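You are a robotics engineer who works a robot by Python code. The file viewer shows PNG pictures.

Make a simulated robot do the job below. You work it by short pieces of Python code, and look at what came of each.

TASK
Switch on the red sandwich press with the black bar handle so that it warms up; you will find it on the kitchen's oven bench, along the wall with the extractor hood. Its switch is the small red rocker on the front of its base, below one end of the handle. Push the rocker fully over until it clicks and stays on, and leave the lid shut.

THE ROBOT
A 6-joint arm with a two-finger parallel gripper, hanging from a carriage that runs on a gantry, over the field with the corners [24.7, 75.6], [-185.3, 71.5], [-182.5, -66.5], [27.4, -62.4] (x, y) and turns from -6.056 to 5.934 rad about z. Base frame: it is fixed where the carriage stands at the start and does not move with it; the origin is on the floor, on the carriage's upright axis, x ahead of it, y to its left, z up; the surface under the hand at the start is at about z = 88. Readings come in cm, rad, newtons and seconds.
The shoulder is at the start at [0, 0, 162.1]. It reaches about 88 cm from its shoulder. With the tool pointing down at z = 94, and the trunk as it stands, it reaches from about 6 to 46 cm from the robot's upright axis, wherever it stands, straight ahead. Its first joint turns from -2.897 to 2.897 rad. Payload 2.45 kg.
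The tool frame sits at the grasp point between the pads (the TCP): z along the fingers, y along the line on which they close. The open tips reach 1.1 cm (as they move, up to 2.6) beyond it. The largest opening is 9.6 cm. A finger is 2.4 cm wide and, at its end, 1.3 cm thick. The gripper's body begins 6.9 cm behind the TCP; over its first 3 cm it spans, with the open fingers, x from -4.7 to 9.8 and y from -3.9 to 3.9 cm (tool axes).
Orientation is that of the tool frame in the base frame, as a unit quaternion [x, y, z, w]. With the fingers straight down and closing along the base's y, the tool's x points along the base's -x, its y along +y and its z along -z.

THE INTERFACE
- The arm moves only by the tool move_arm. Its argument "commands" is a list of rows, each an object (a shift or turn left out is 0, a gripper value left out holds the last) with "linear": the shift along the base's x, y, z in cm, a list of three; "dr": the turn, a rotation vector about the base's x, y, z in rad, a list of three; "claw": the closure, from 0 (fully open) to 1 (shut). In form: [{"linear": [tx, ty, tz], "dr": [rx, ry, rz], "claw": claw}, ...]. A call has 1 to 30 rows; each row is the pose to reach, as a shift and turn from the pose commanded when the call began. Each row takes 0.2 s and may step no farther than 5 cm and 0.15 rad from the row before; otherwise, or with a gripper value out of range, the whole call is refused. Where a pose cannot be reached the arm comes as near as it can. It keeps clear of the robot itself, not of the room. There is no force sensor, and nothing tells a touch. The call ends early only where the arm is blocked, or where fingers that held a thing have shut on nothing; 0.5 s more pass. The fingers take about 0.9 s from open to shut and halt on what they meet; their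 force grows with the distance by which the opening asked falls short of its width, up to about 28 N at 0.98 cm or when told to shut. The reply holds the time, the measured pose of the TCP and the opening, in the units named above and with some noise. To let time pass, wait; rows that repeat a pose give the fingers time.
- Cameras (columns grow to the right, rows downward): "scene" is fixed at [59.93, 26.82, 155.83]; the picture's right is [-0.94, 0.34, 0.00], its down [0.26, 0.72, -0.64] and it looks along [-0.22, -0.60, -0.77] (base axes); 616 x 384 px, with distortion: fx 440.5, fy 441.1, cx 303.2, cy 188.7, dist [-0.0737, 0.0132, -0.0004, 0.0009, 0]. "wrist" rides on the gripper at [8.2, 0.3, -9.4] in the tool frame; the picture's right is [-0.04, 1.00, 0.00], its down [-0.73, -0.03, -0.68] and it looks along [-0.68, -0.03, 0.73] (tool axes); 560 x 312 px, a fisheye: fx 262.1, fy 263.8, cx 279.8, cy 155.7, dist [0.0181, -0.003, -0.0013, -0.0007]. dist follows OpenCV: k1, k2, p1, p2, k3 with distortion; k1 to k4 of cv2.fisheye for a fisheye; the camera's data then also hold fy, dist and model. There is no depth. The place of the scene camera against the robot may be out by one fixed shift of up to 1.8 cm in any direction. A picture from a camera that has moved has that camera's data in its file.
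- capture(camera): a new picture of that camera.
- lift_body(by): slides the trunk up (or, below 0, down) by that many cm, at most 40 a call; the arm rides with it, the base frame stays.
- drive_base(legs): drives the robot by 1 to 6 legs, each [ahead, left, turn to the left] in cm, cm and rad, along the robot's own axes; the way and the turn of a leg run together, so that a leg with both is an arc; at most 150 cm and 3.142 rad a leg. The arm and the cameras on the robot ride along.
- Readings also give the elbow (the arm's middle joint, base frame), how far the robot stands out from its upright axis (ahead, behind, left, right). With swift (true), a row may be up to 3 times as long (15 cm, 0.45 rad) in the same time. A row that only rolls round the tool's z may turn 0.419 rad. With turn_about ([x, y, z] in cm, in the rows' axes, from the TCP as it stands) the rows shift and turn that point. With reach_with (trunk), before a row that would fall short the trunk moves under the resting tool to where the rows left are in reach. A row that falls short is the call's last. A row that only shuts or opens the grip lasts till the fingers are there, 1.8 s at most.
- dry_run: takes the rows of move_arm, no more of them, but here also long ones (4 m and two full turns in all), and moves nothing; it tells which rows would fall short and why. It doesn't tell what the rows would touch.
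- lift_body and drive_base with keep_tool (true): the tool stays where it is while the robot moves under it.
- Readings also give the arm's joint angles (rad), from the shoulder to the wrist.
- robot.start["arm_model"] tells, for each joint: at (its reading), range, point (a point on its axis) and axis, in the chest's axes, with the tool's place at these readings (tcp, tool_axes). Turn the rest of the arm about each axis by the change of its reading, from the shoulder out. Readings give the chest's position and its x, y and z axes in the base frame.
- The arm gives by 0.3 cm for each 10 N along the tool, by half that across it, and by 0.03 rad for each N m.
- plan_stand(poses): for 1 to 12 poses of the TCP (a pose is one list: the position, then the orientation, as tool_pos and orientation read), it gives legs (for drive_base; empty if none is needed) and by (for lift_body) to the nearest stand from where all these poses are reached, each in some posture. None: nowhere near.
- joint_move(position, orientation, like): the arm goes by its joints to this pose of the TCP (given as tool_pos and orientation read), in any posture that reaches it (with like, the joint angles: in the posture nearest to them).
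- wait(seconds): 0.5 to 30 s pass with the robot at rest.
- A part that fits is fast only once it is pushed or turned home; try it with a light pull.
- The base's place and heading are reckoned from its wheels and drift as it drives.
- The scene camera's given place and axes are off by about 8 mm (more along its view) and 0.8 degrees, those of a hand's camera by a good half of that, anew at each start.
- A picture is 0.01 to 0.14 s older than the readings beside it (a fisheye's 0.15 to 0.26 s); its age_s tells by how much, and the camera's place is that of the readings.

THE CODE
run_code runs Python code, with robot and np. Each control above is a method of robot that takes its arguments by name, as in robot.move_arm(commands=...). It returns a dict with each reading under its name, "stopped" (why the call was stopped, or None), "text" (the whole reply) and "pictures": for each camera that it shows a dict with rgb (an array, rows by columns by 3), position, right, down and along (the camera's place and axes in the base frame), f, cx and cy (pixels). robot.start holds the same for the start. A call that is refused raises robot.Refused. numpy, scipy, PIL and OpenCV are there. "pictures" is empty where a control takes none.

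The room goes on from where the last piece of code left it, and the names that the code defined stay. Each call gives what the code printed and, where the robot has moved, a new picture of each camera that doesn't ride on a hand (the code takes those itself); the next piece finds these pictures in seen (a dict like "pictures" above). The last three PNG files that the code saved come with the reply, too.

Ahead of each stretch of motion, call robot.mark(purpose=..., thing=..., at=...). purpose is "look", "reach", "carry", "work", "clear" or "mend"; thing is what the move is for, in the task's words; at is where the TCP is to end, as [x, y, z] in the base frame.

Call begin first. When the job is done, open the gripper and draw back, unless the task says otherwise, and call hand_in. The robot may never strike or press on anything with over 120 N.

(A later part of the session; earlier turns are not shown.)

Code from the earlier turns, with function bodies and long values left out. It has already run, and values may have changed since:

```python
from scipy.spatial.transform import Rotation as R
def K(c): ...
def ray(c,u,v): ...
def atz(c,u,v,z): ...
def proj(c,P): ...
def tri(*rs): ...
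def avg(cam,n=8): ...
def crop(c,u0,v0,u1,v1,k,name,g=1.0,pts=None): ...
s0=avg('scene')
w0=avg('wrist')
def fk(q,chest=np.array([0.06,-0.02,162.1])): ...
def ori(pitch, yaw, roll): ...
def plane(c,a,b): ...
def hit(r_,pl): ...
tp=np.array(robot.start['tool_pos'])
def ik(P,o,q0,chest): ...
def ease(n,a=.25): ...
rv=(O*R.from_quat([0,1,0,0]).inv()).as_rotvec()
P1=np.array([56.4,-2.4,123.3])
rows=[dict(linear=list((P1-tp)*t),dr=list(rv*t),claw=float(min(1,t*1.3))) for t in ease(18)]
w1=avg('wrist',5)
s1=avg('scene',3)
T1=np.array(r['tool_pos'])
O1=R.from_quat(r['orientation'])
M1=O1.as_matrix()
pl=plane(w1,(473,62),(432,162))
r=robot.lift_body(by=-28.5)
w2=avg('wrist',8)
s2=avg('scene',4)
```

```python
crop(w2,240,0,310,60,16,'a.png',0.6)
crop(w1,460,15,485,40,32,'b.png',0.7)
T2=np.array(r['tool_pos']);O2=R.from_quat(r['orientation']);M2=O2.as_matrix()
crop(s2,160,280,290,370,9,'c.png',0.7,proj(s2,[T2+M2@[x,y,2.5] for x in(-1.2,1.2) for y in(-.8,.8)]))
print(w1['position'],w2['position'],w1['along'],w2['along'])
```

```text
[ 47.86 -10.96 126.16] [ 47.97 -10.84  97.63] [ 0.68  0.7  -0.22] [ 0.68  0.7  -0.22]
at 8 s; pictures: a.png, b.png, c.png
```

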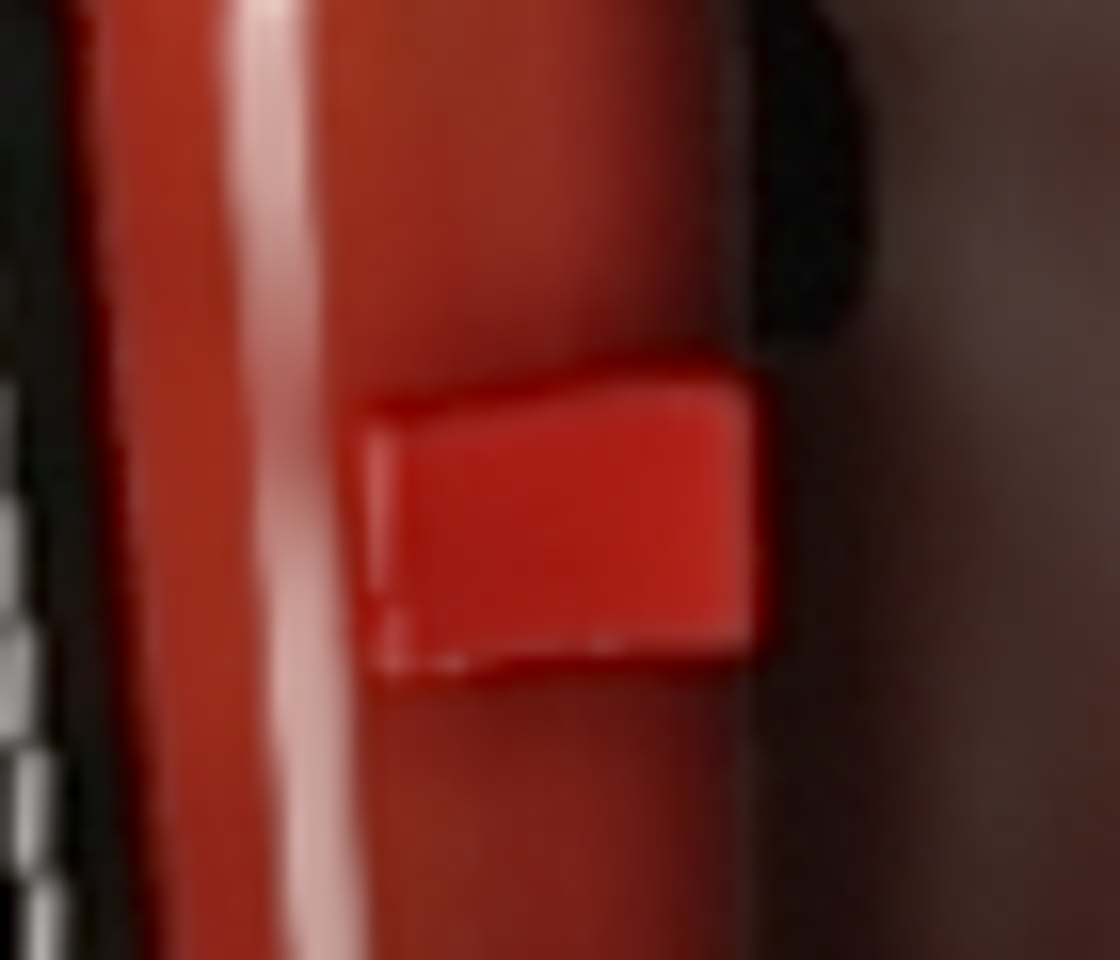

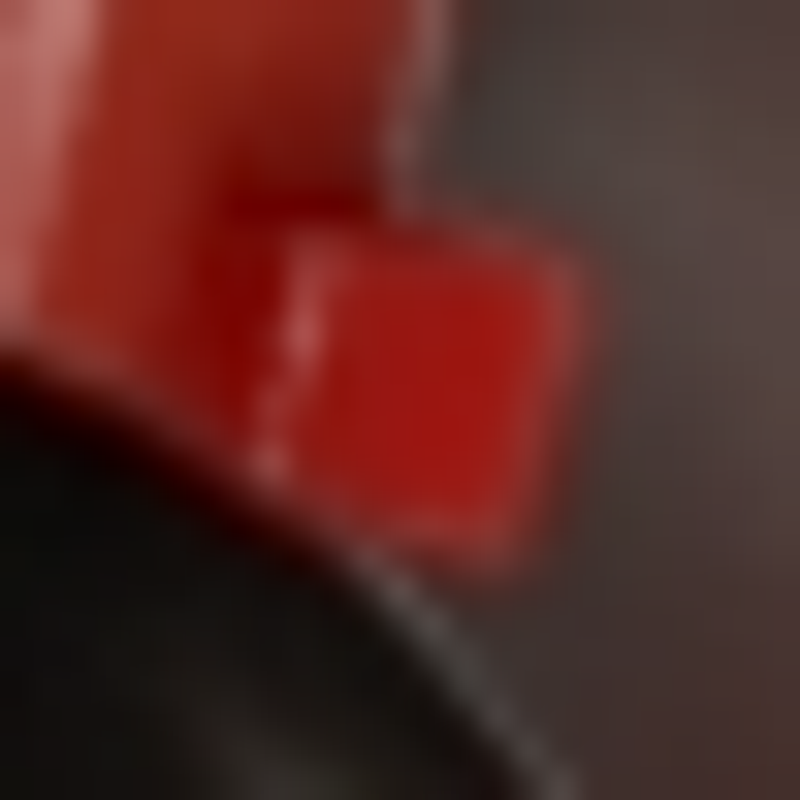

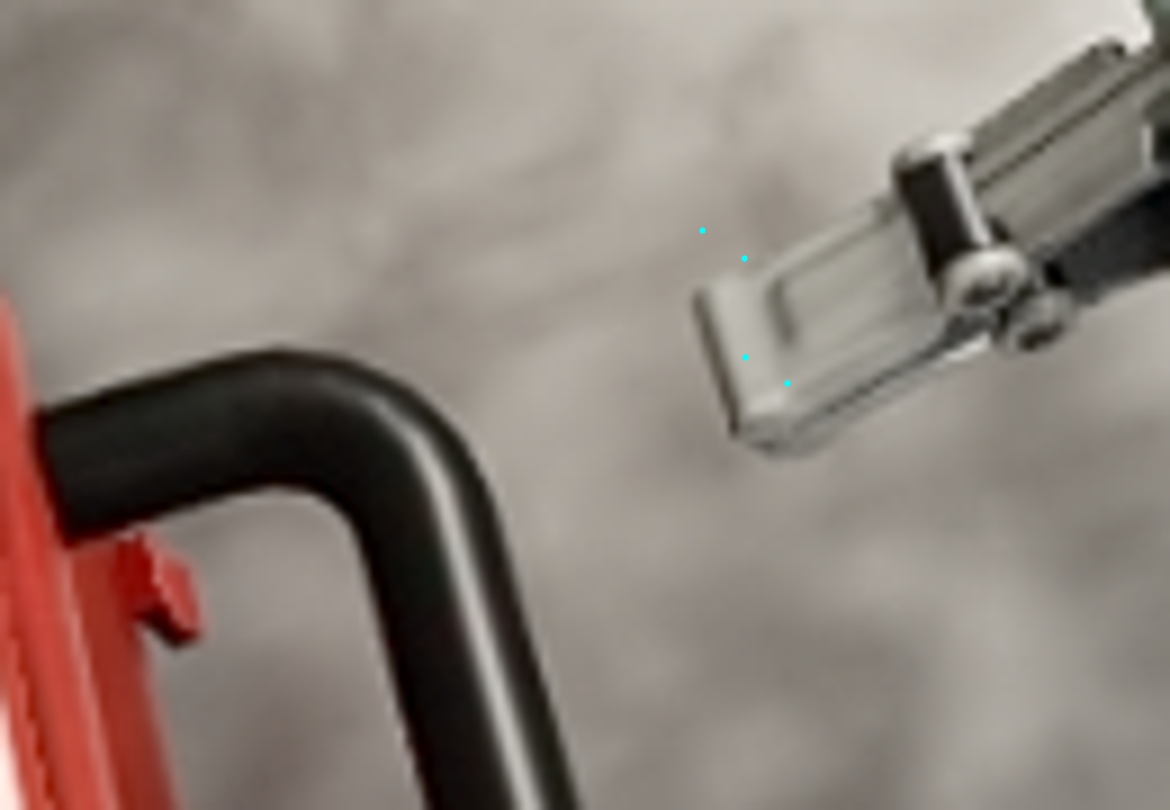

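```python
f2=lambda x,y:(240+x/16-.5,y/16-.5)
f1=lambda x,y:(460+x/32-.5,15+y/32-.5)
fs=lambda x,y:(155+x/20-.5+0.8,320+y/20-.5-7.5)
cs=dict(top_m=((375,425),(315,235),(418,385)),top_p=((392,678),(255,515),(462,548)),bot_m=((755,380),(605,255),(520,445)),bot_p=((762,650),(520,590),(552,612)))
for k,(a,b,c) in cs.items():
    print(k,tri(ray(w2,*f2(*a)),ray(w1,*f1(*b))),tri(ray(w2,*f2(*a)),ray(s0,*fs(*c))))
print('foot',[hit(ray(w2,*f2(872,200)),(np.array([x,0,0]),np.array([1.,0,0]))) for x in(70.5,71,72,73)])
print('base bottom',[hit(ray(w2,*f2(735,800)),(np.array([x,0,0]),np.array([1.,0,0]))) for x in(70,70.5,71)])
pl=plane(w1,(473,62),(432,162))
print('bar',hit(ray(w2,217,95),pl),hit(ray(w2,230,150),pl))
pl=plane(s0,(208.3,330.5),(220.3,374.5))
print('bar',hit(ray(w2,217,95),pl),hit(ray(w2,230,150),pl), 'low edge',hit(ray(w2,233,95),pl),hit(ray(w2,242,150),pl))
crop(w2,150,0,350,180,6,'a.png',0.5)
```

```text
top_m (array([68.42, -4.66, 91.86]), [np.float64(0.056663801500967406), np.float64(0.056663801500971875)]) (array([69.21, -4.23, 91.56]), [np.float64(0.14163733905186857), np.float64(0.14163733905187062)])
top_p (array([68.32, -3.35, 91.89]), [np.float64(0.09624139763459907), np.float64(0.0962413976345996)]) (array([69.12, -2.82, 91.59]), [np.float64(0.12789817176322246), np.float64(0.12789817176322682)])
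bot_m (array([68.04, -4.8 , 89.96]), [np.float64(0.10265814740250806), np.float64(0.10265814740251264)]) (array([68.8 , -4.37, 89.6 ]), [np.float64(0.09313651119784552), np.float64(0.09313651119784003)])
bot_p (array([68.03, -3.24, 89.95]), [np.float64(0.044591673660213674), np.float64(0.044591673660206596)]) (array([68.78, -2.88, 89.64]), [np.float64(0.026962299002635987), np.float64(0.02696229900264586)])
foot [array([70.5 , -4.95, 88.28]), array([71.  , -4.82, 88.07]), array([72.  , -4.56, 87.65]), array([73.  , -4.3 , 87.24])]
base bottom [array([70.  , -1.52, 89.37]), array([70.5 , -1.31, 89.19]), array([71. , -1.1, 89. ])]
bar [63.44 -1.99 96.76] [63.48  3.1  96.64]
bar [64.16 -1.58 96.72] [64.05  3.61 96.61] low edge [64.22 -1.24 95.59] [64.1   4.01 95.62]
at 8 s; pictures: a.png
```

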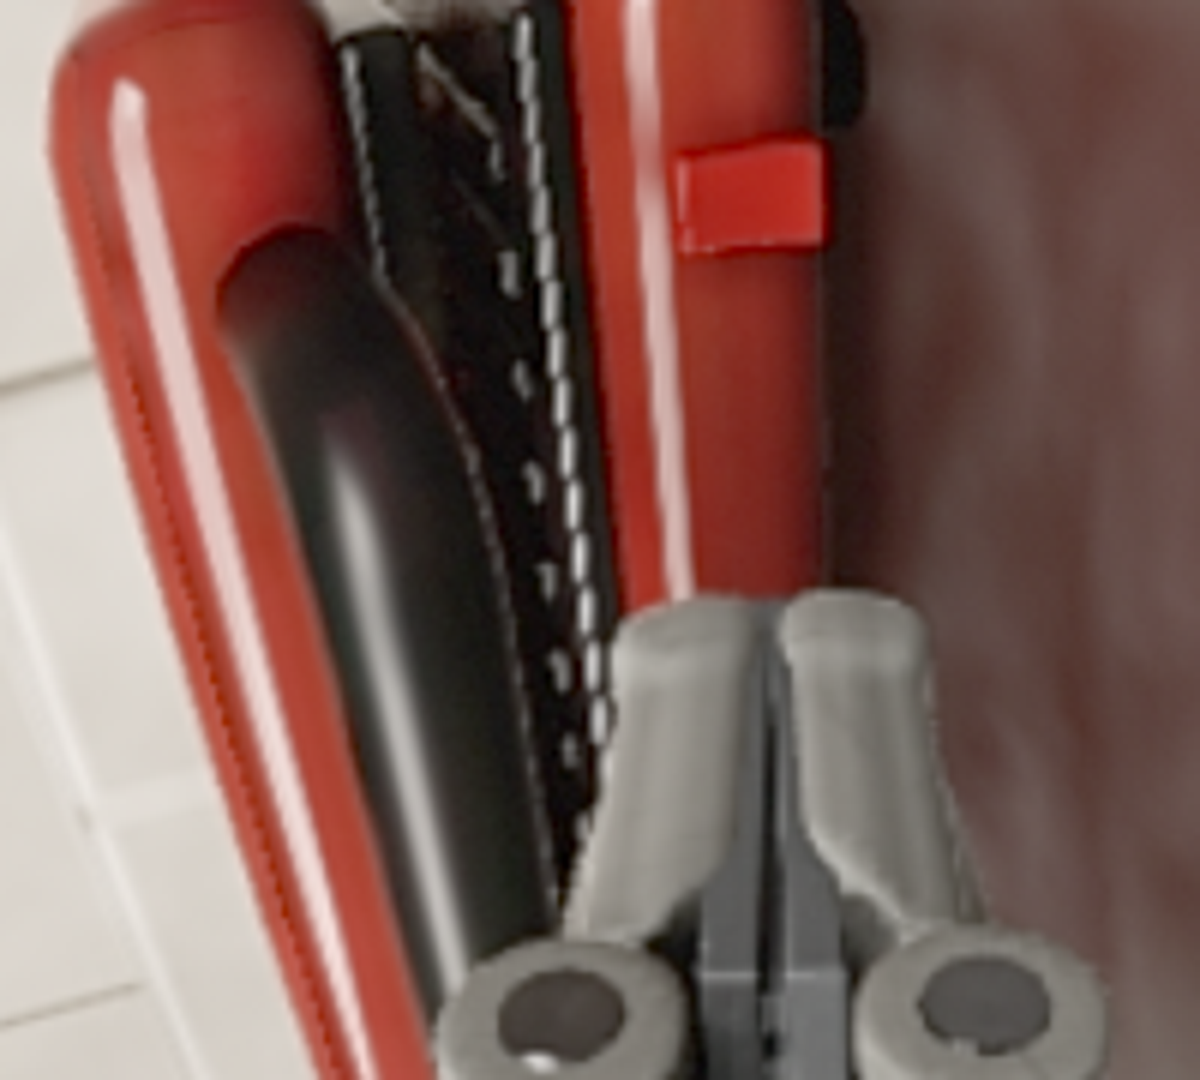

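```python
d=np.array([64.1,-3.83,90.55])-T2
robot.mark(purpose='reach',thing='red rocker switch of the sandwich press',at=[64.1,-3.83,90.55])
r=robot.move_arm(commands=[dict(linear=list(d*t)) for t in ease(8,.4)]);print(r['text'])
w3=avg('wrist',10); s3=avg('scene',6)
T3=np.array(r['tool_pos']);M3=R.from_quat(r['orientation']).as_matrix()
crop(w3,0,0,560,312,2,'w.png',0.6)
crop(w3,190,0,340,130,8,'a.png',0.5)
crop(s3,155,300,255,380,12,'s.png',0.7)
```

```text
time_s: 10.1
tool_pos: [64.1, -3.84, 90.64]
orientation: [0.59, -0.568, 0.398, -0.412]
grip_width: 0.01
joint angles: [0.105, 0.272, 0.0, 1.342, 0.332, -0.414, -1.923]
elbow: [12.82, -1.36, 100.48]
joints allow a turn about the tool's z of: [4.887, -1.047]
trunk travel left (down, up): [-29.0, 31.2]
robot x, y, heading: [0.22, -0.12, -0.002]
stands out: [67.0, 9.4, 9.7, 15.0]
chest position: [0.02, 0.02, 133.55]
chest axes: [[1.0, 0.0, 0.0001], [0.0, 1.0, 0.0], [-0.0001, 0.0, 1.0]]
at 10 s; pictures: scene, w.png, a.png, s.png
```

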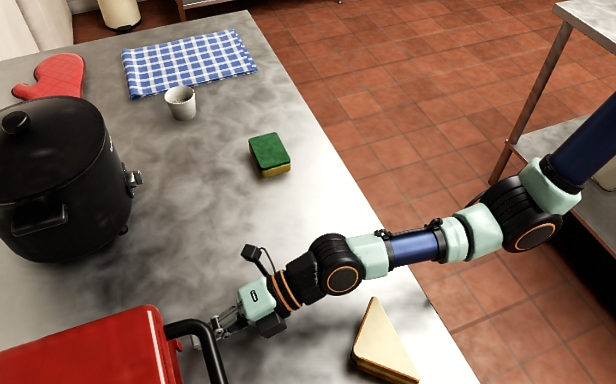

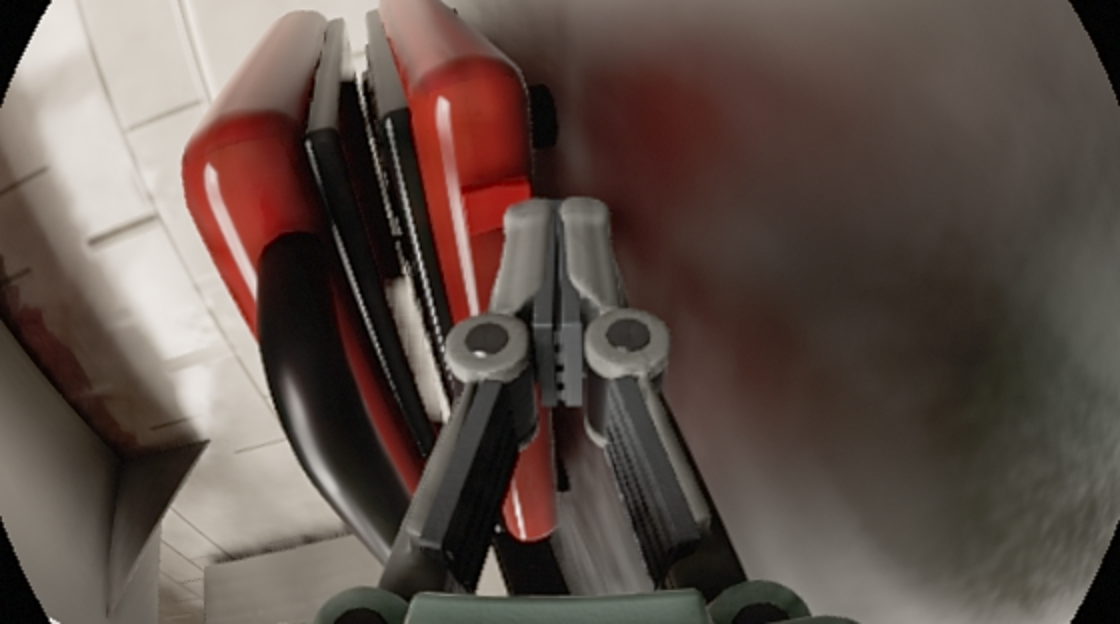

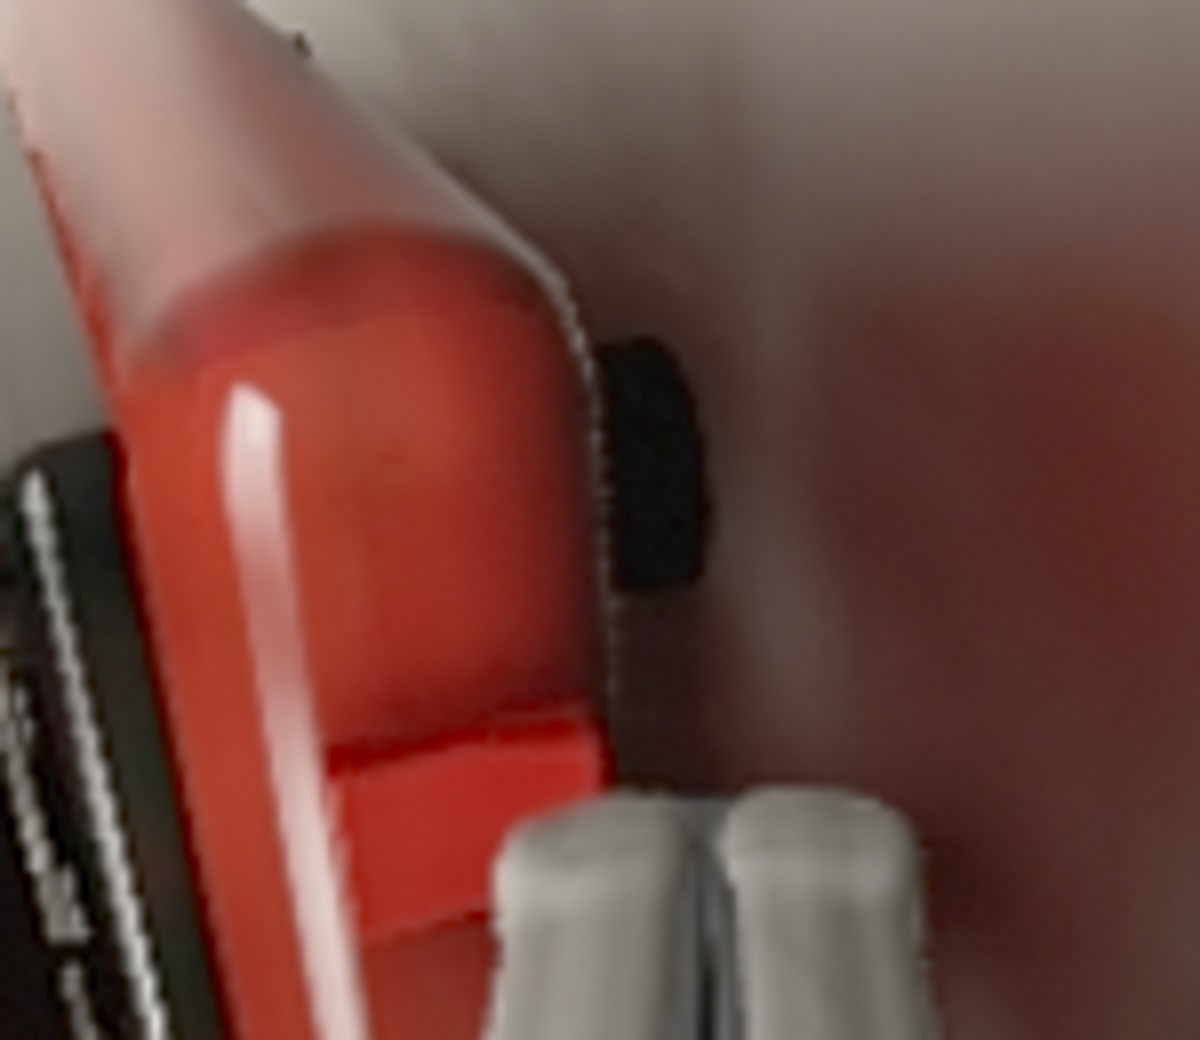

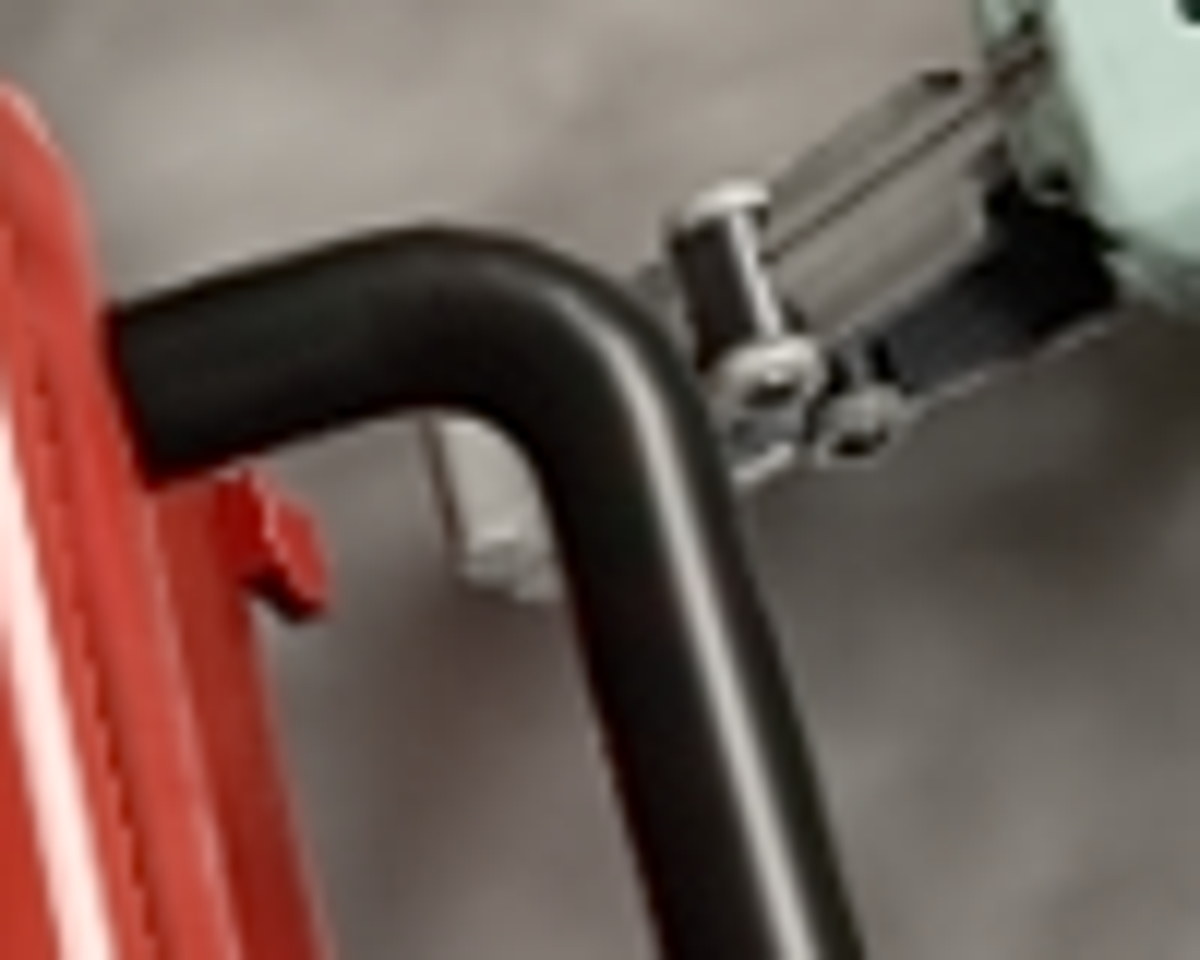

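```python
f3=lambda x,y:(190+x/8-.5,y/8-.5)
c3=dict(top_m=(335,775),top_p=(365,945),bot_m=(598,718))
for k,p in c3.items():
    a,b,c=cs[k]
    print(k,tri(ray(w2,*f2(*a)),ray(w3,*f3(*p))),tri(ray(w3,*f3(*p)),ray(s0,*fs(*c))),tri(ray(w3,*f3(*p)),ray(w1,*f1(*b)))[0])
print('foot',tri(ray(w2,*f2(855,325)),ray(w3,*f3(703,585))))
print('foot',[hit(ray(w3,*f3(711,500)),(np.array([x,0,0]),np.array([1.,0,0]))) for x in(70.5,71,71.5,72,73)])
print('far foot',[hit(ray(w3,284,240),(np.array([x,0,0]),np.array([1.,0,0]))) for x in(70,70.5,71,72,73)])
print('tip lead',T3+M3@[0,-.7,2.45],'low',T3+M3@[0,1.4,2.0],'body',T3+M3@[0,3.9,-6.9])
print(proj(s3,[T3+M3@[-1.2,-.8,2.45]]), (155+465/12-.5,300+560/12-.5))
print([robot.capture(camera='scene').get('tool_pos') for _ in range(4)])
print((w3['position']-T3)@M3)
```

```text
top_m (array([68.42, -4.61, 91.88]), [np.float64(0.016222075866721117), np.float64(0.016222075866740408)]) (array([69.17, -4.08, 91.76]), [np.float64(0.09169918637031325), np.float64(0.09169918637030684)]) [68.39 -4.69 91.9 ]
top_p (array([68.19, -3.29, 91.91]), [np.float64(0.010256917419636767), np.float64(0.010256917419653417)]) (array([69.05, -2.63, 91.78]), [np.float64(0.03098712467277672), np.float64(0.030987124672761646)]) [68.26 -3.36 91.92]
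bot_m (array([68.33, -4.63, 89.89]), [np.float64(0.0556109405335247), np.float64(0.05561094053351135)]) (array([68.79, -4.29, 89.77]), [np.float64(0.09355679394090341), np.float64(0.09355679394089775)]) [68.01 -4.89 90.04]
foot (array([71.34, -3.97, 88.07]), [np.float64(0.02748884133651304), np.float64(0.02748884133650706)])
foot [array([70.5 , -5.19, 88.28]), array([71.  , -4.95, 88.11]), array([71.5 , -4.71, 87.94]), array([72.  , -4.47, 87.77]), array([73.  , -4.  , 87.43])]
far foot [array([70.  , 17.54, 88.5 ]), array([70.5 , 18.57, 88.33]), array([71.  , 19.6 , 88.16]), array([72.  , 21.65, 87.82]), array([73.  , 23.71, 87.49])]
tip lead [66.64 -3.75 90.46] low [65.5  -3.79 88.64] body [56.29 -4.13 89.34]
[[195.81 337.73]] (193.25, 346.1666666666667)
[None, None, None, None]
[ 8.17  0.47 -9.34]
at 10 s; pictures: none, as the robot has not moved
```

```python
robot.mark(purpose='work',thing='red rocker switch of the sandwich press',at=[66.3,-3.8,90.3])
path=[(.3,-.12),(.75,-.26),(1.2,-.3),(1.55,-.3),(1.8,-.3),(2.0,-.3),(2.13,-.3),(2.2,-.3)]
r=robot.move_arm(commands=[dict(linear=[x,0.02*x,z]) for x,z in path]);print(r['text'])
w4=avg('wrist',6); s4=avg('scene',4)
crop(w4,0,0,560,312,2,'w.png',0.6)
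crop(w4,180,20,330,150,8,'a.png',0.5)
crop(s4,155,300,255,380,12,'s.png',0.7)
```

```text
time_s: 11.7
tool_pos: [65.9, -3.67, 90.13]
orientation: [0.59, -0.569, 0.398, -0.412]
grip_width: 0.01
joint angles: [0.099, 0.335, 0.0, 1.237, 0.349, -0.375, -1.943]
elbow: [14.98, -1.55, 101.46]
joints allow a turn about the tool's z of: [4.887, -1.047]
trunk travel left (down, up): [-29.0, 31.2]
robot x, y, heading: [0.21, -0.12, -0.002]
stands out: [68.8, 9.4, 9.7, 14.9]
chest position: [-0.11, 0.03, 133.54]
chest axes: [[1.0, 0.0, -0.0006], [0.0, 1.0, 0.0], [0.0006, 0.0, 1.0]]
at 12 s; pictures: scene, w.png, a.png, s.png
```

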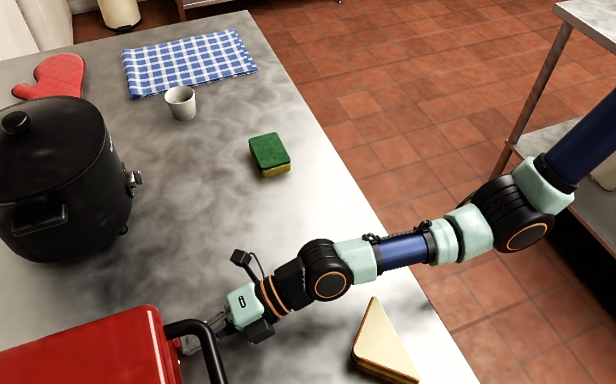

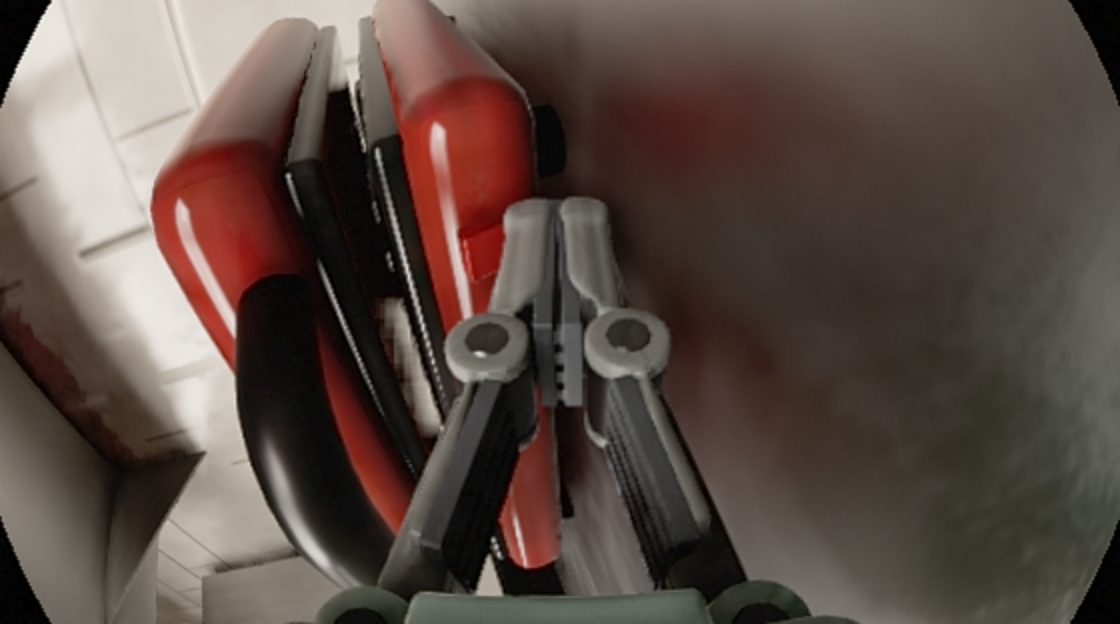

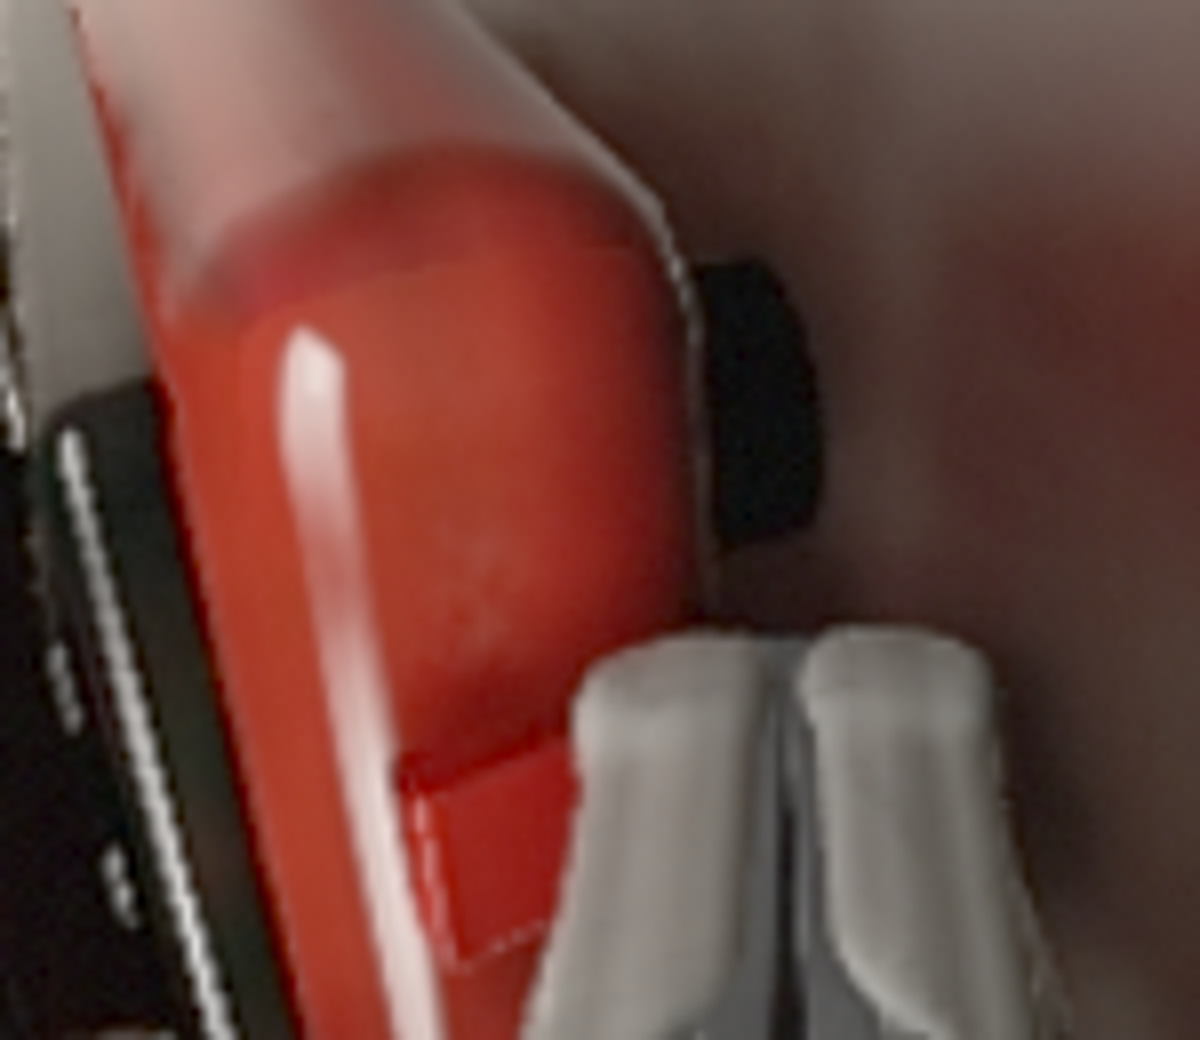

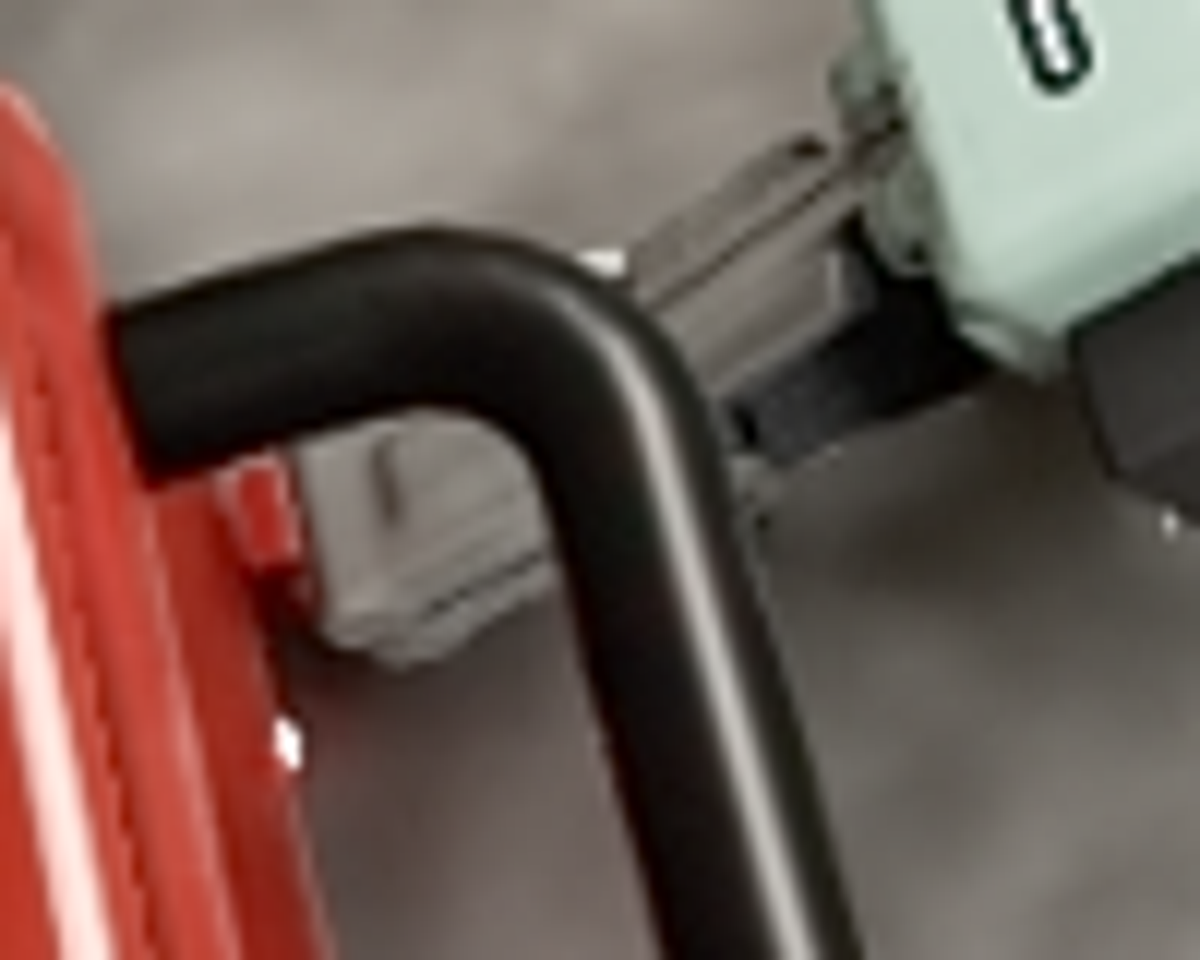

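```python
from scipy.interpolate import CubicSpline
C=np.array([66.3,-3.8,90.3])
wp=np.array([C,[62.5,-3.9,91.7],[58.6,-4,93.6],[55.8,-4.1,97.5],[54.3,-4.2,104]])
L=np.r_[0,np.cumsum(np.linalg.norm(np.diff(wp,axis=0),axis=1))];sp=CubicSpline(L/L[-1],wp)
rows=[]
for t in ease(13,.3):
    p=sp(t);rows.append(dict(linear=list(p-C),claw=float(np.clip(1-(p[2]-95)/8.5,0,1))))
dr_=robot.dry_run(commands=rows)['text'];print(dr_)
if 'every row' in dr_:
    robot.mark(purpose='clear',thing='red rocker switch of the sandwich press',at=list(wp[-1]))
    r=robot.move_arm(commands=rows);print(r['text'])
    w5=avg('wrist',6); s5=avg('scene',6)
    crop(w5,0,0,560,312,2,'w.png',0.8)
    u,v=proj(w5,[68.6,-2.5,90.9])[0].astype(int)
    crop(w5,u-45,max(0,v-40),u+45,v+45,11,'a.png',0.7)
    crop(s5,155,320,205,370,20,'s.png',0.6)
```

```text
every row is in reach
time_s: 14.8
tool_pos: [54.29, -4.15, 103.97]
orientation: [0.589, -0.57, 0.4, -0.411]
grip_width: 9.55
joint angles: [0.141, 0.07, 0.0, 2.061, 0.202, -0.925, -1.756]
elbow: [6.23, -0.81, 98.4]
joints allow a turn about the tool's z of: [4.712, -1.222]
trunk travel left (down, up): [-29.0, 31.2]
robot x, y, heading: [0.22, -0.12, -0.002]
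stands out: [57.4, 9.4, 9.7, 15.3]
chest position: [0.04, -0.05, 133.49]
chest axes: [[1.0, 0.0, 0.0], [0.0, 1.0, 0.0], [0.0, 0.0, 1.0]]
at 15 s; pictures: scene, w.png, a.png, s.png
```

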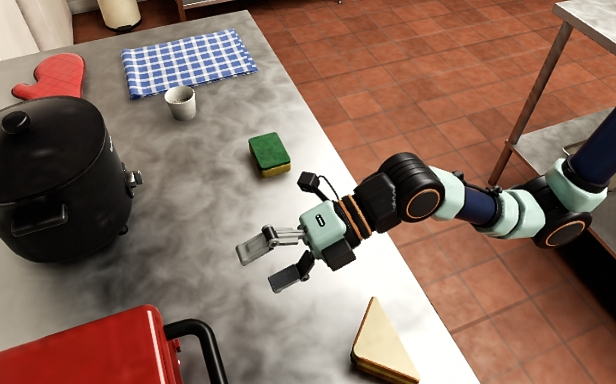

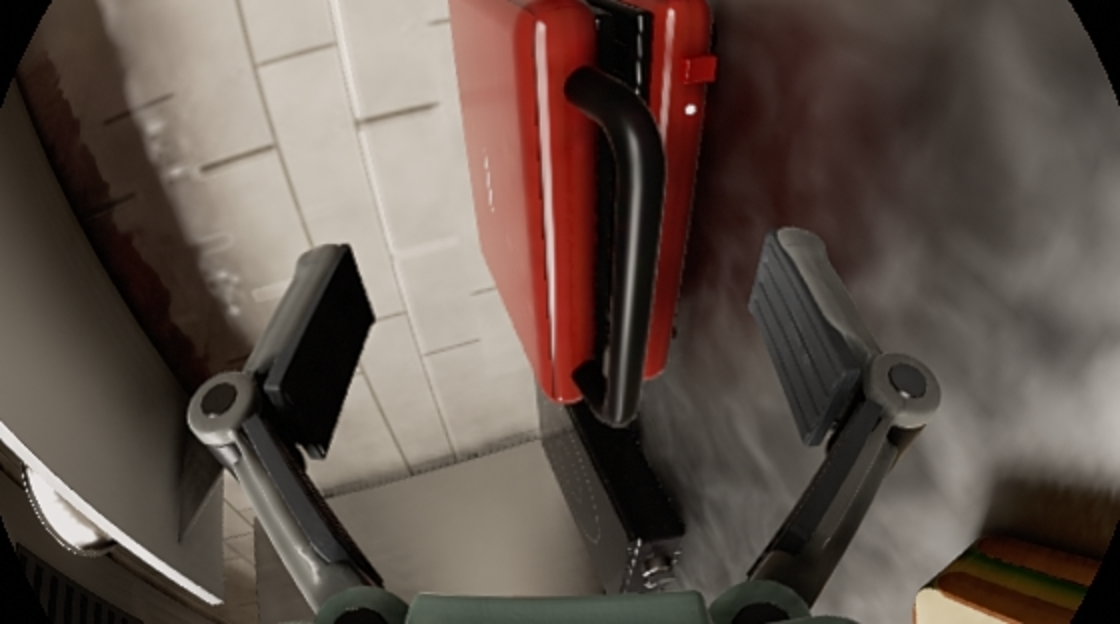

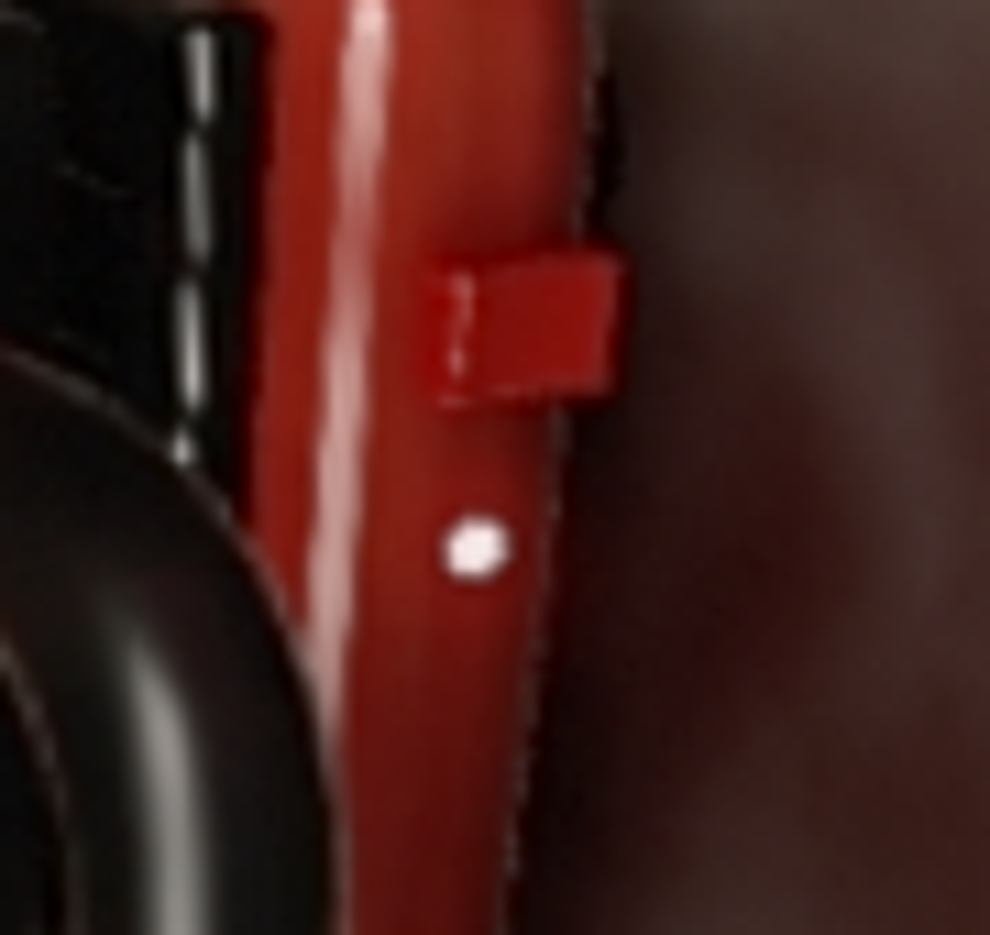

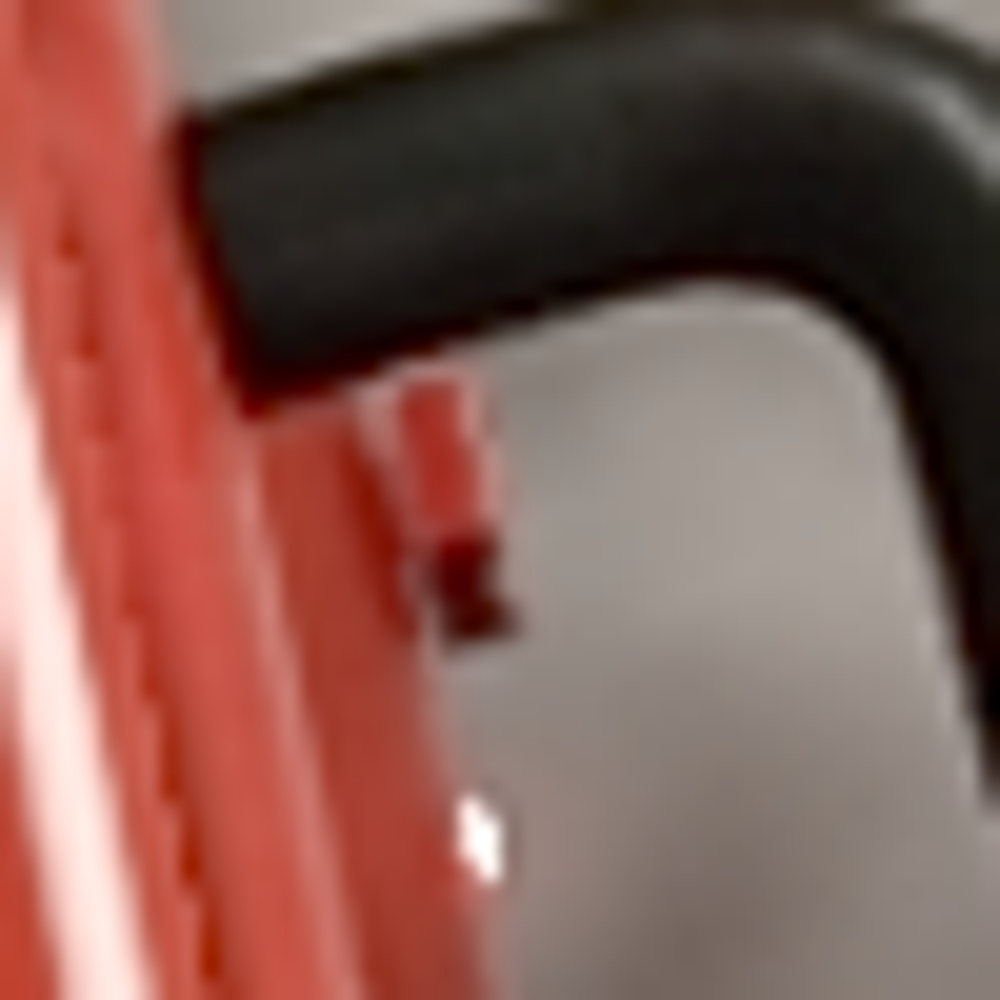

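Request:
hand_in()

```text
Handed in.
```

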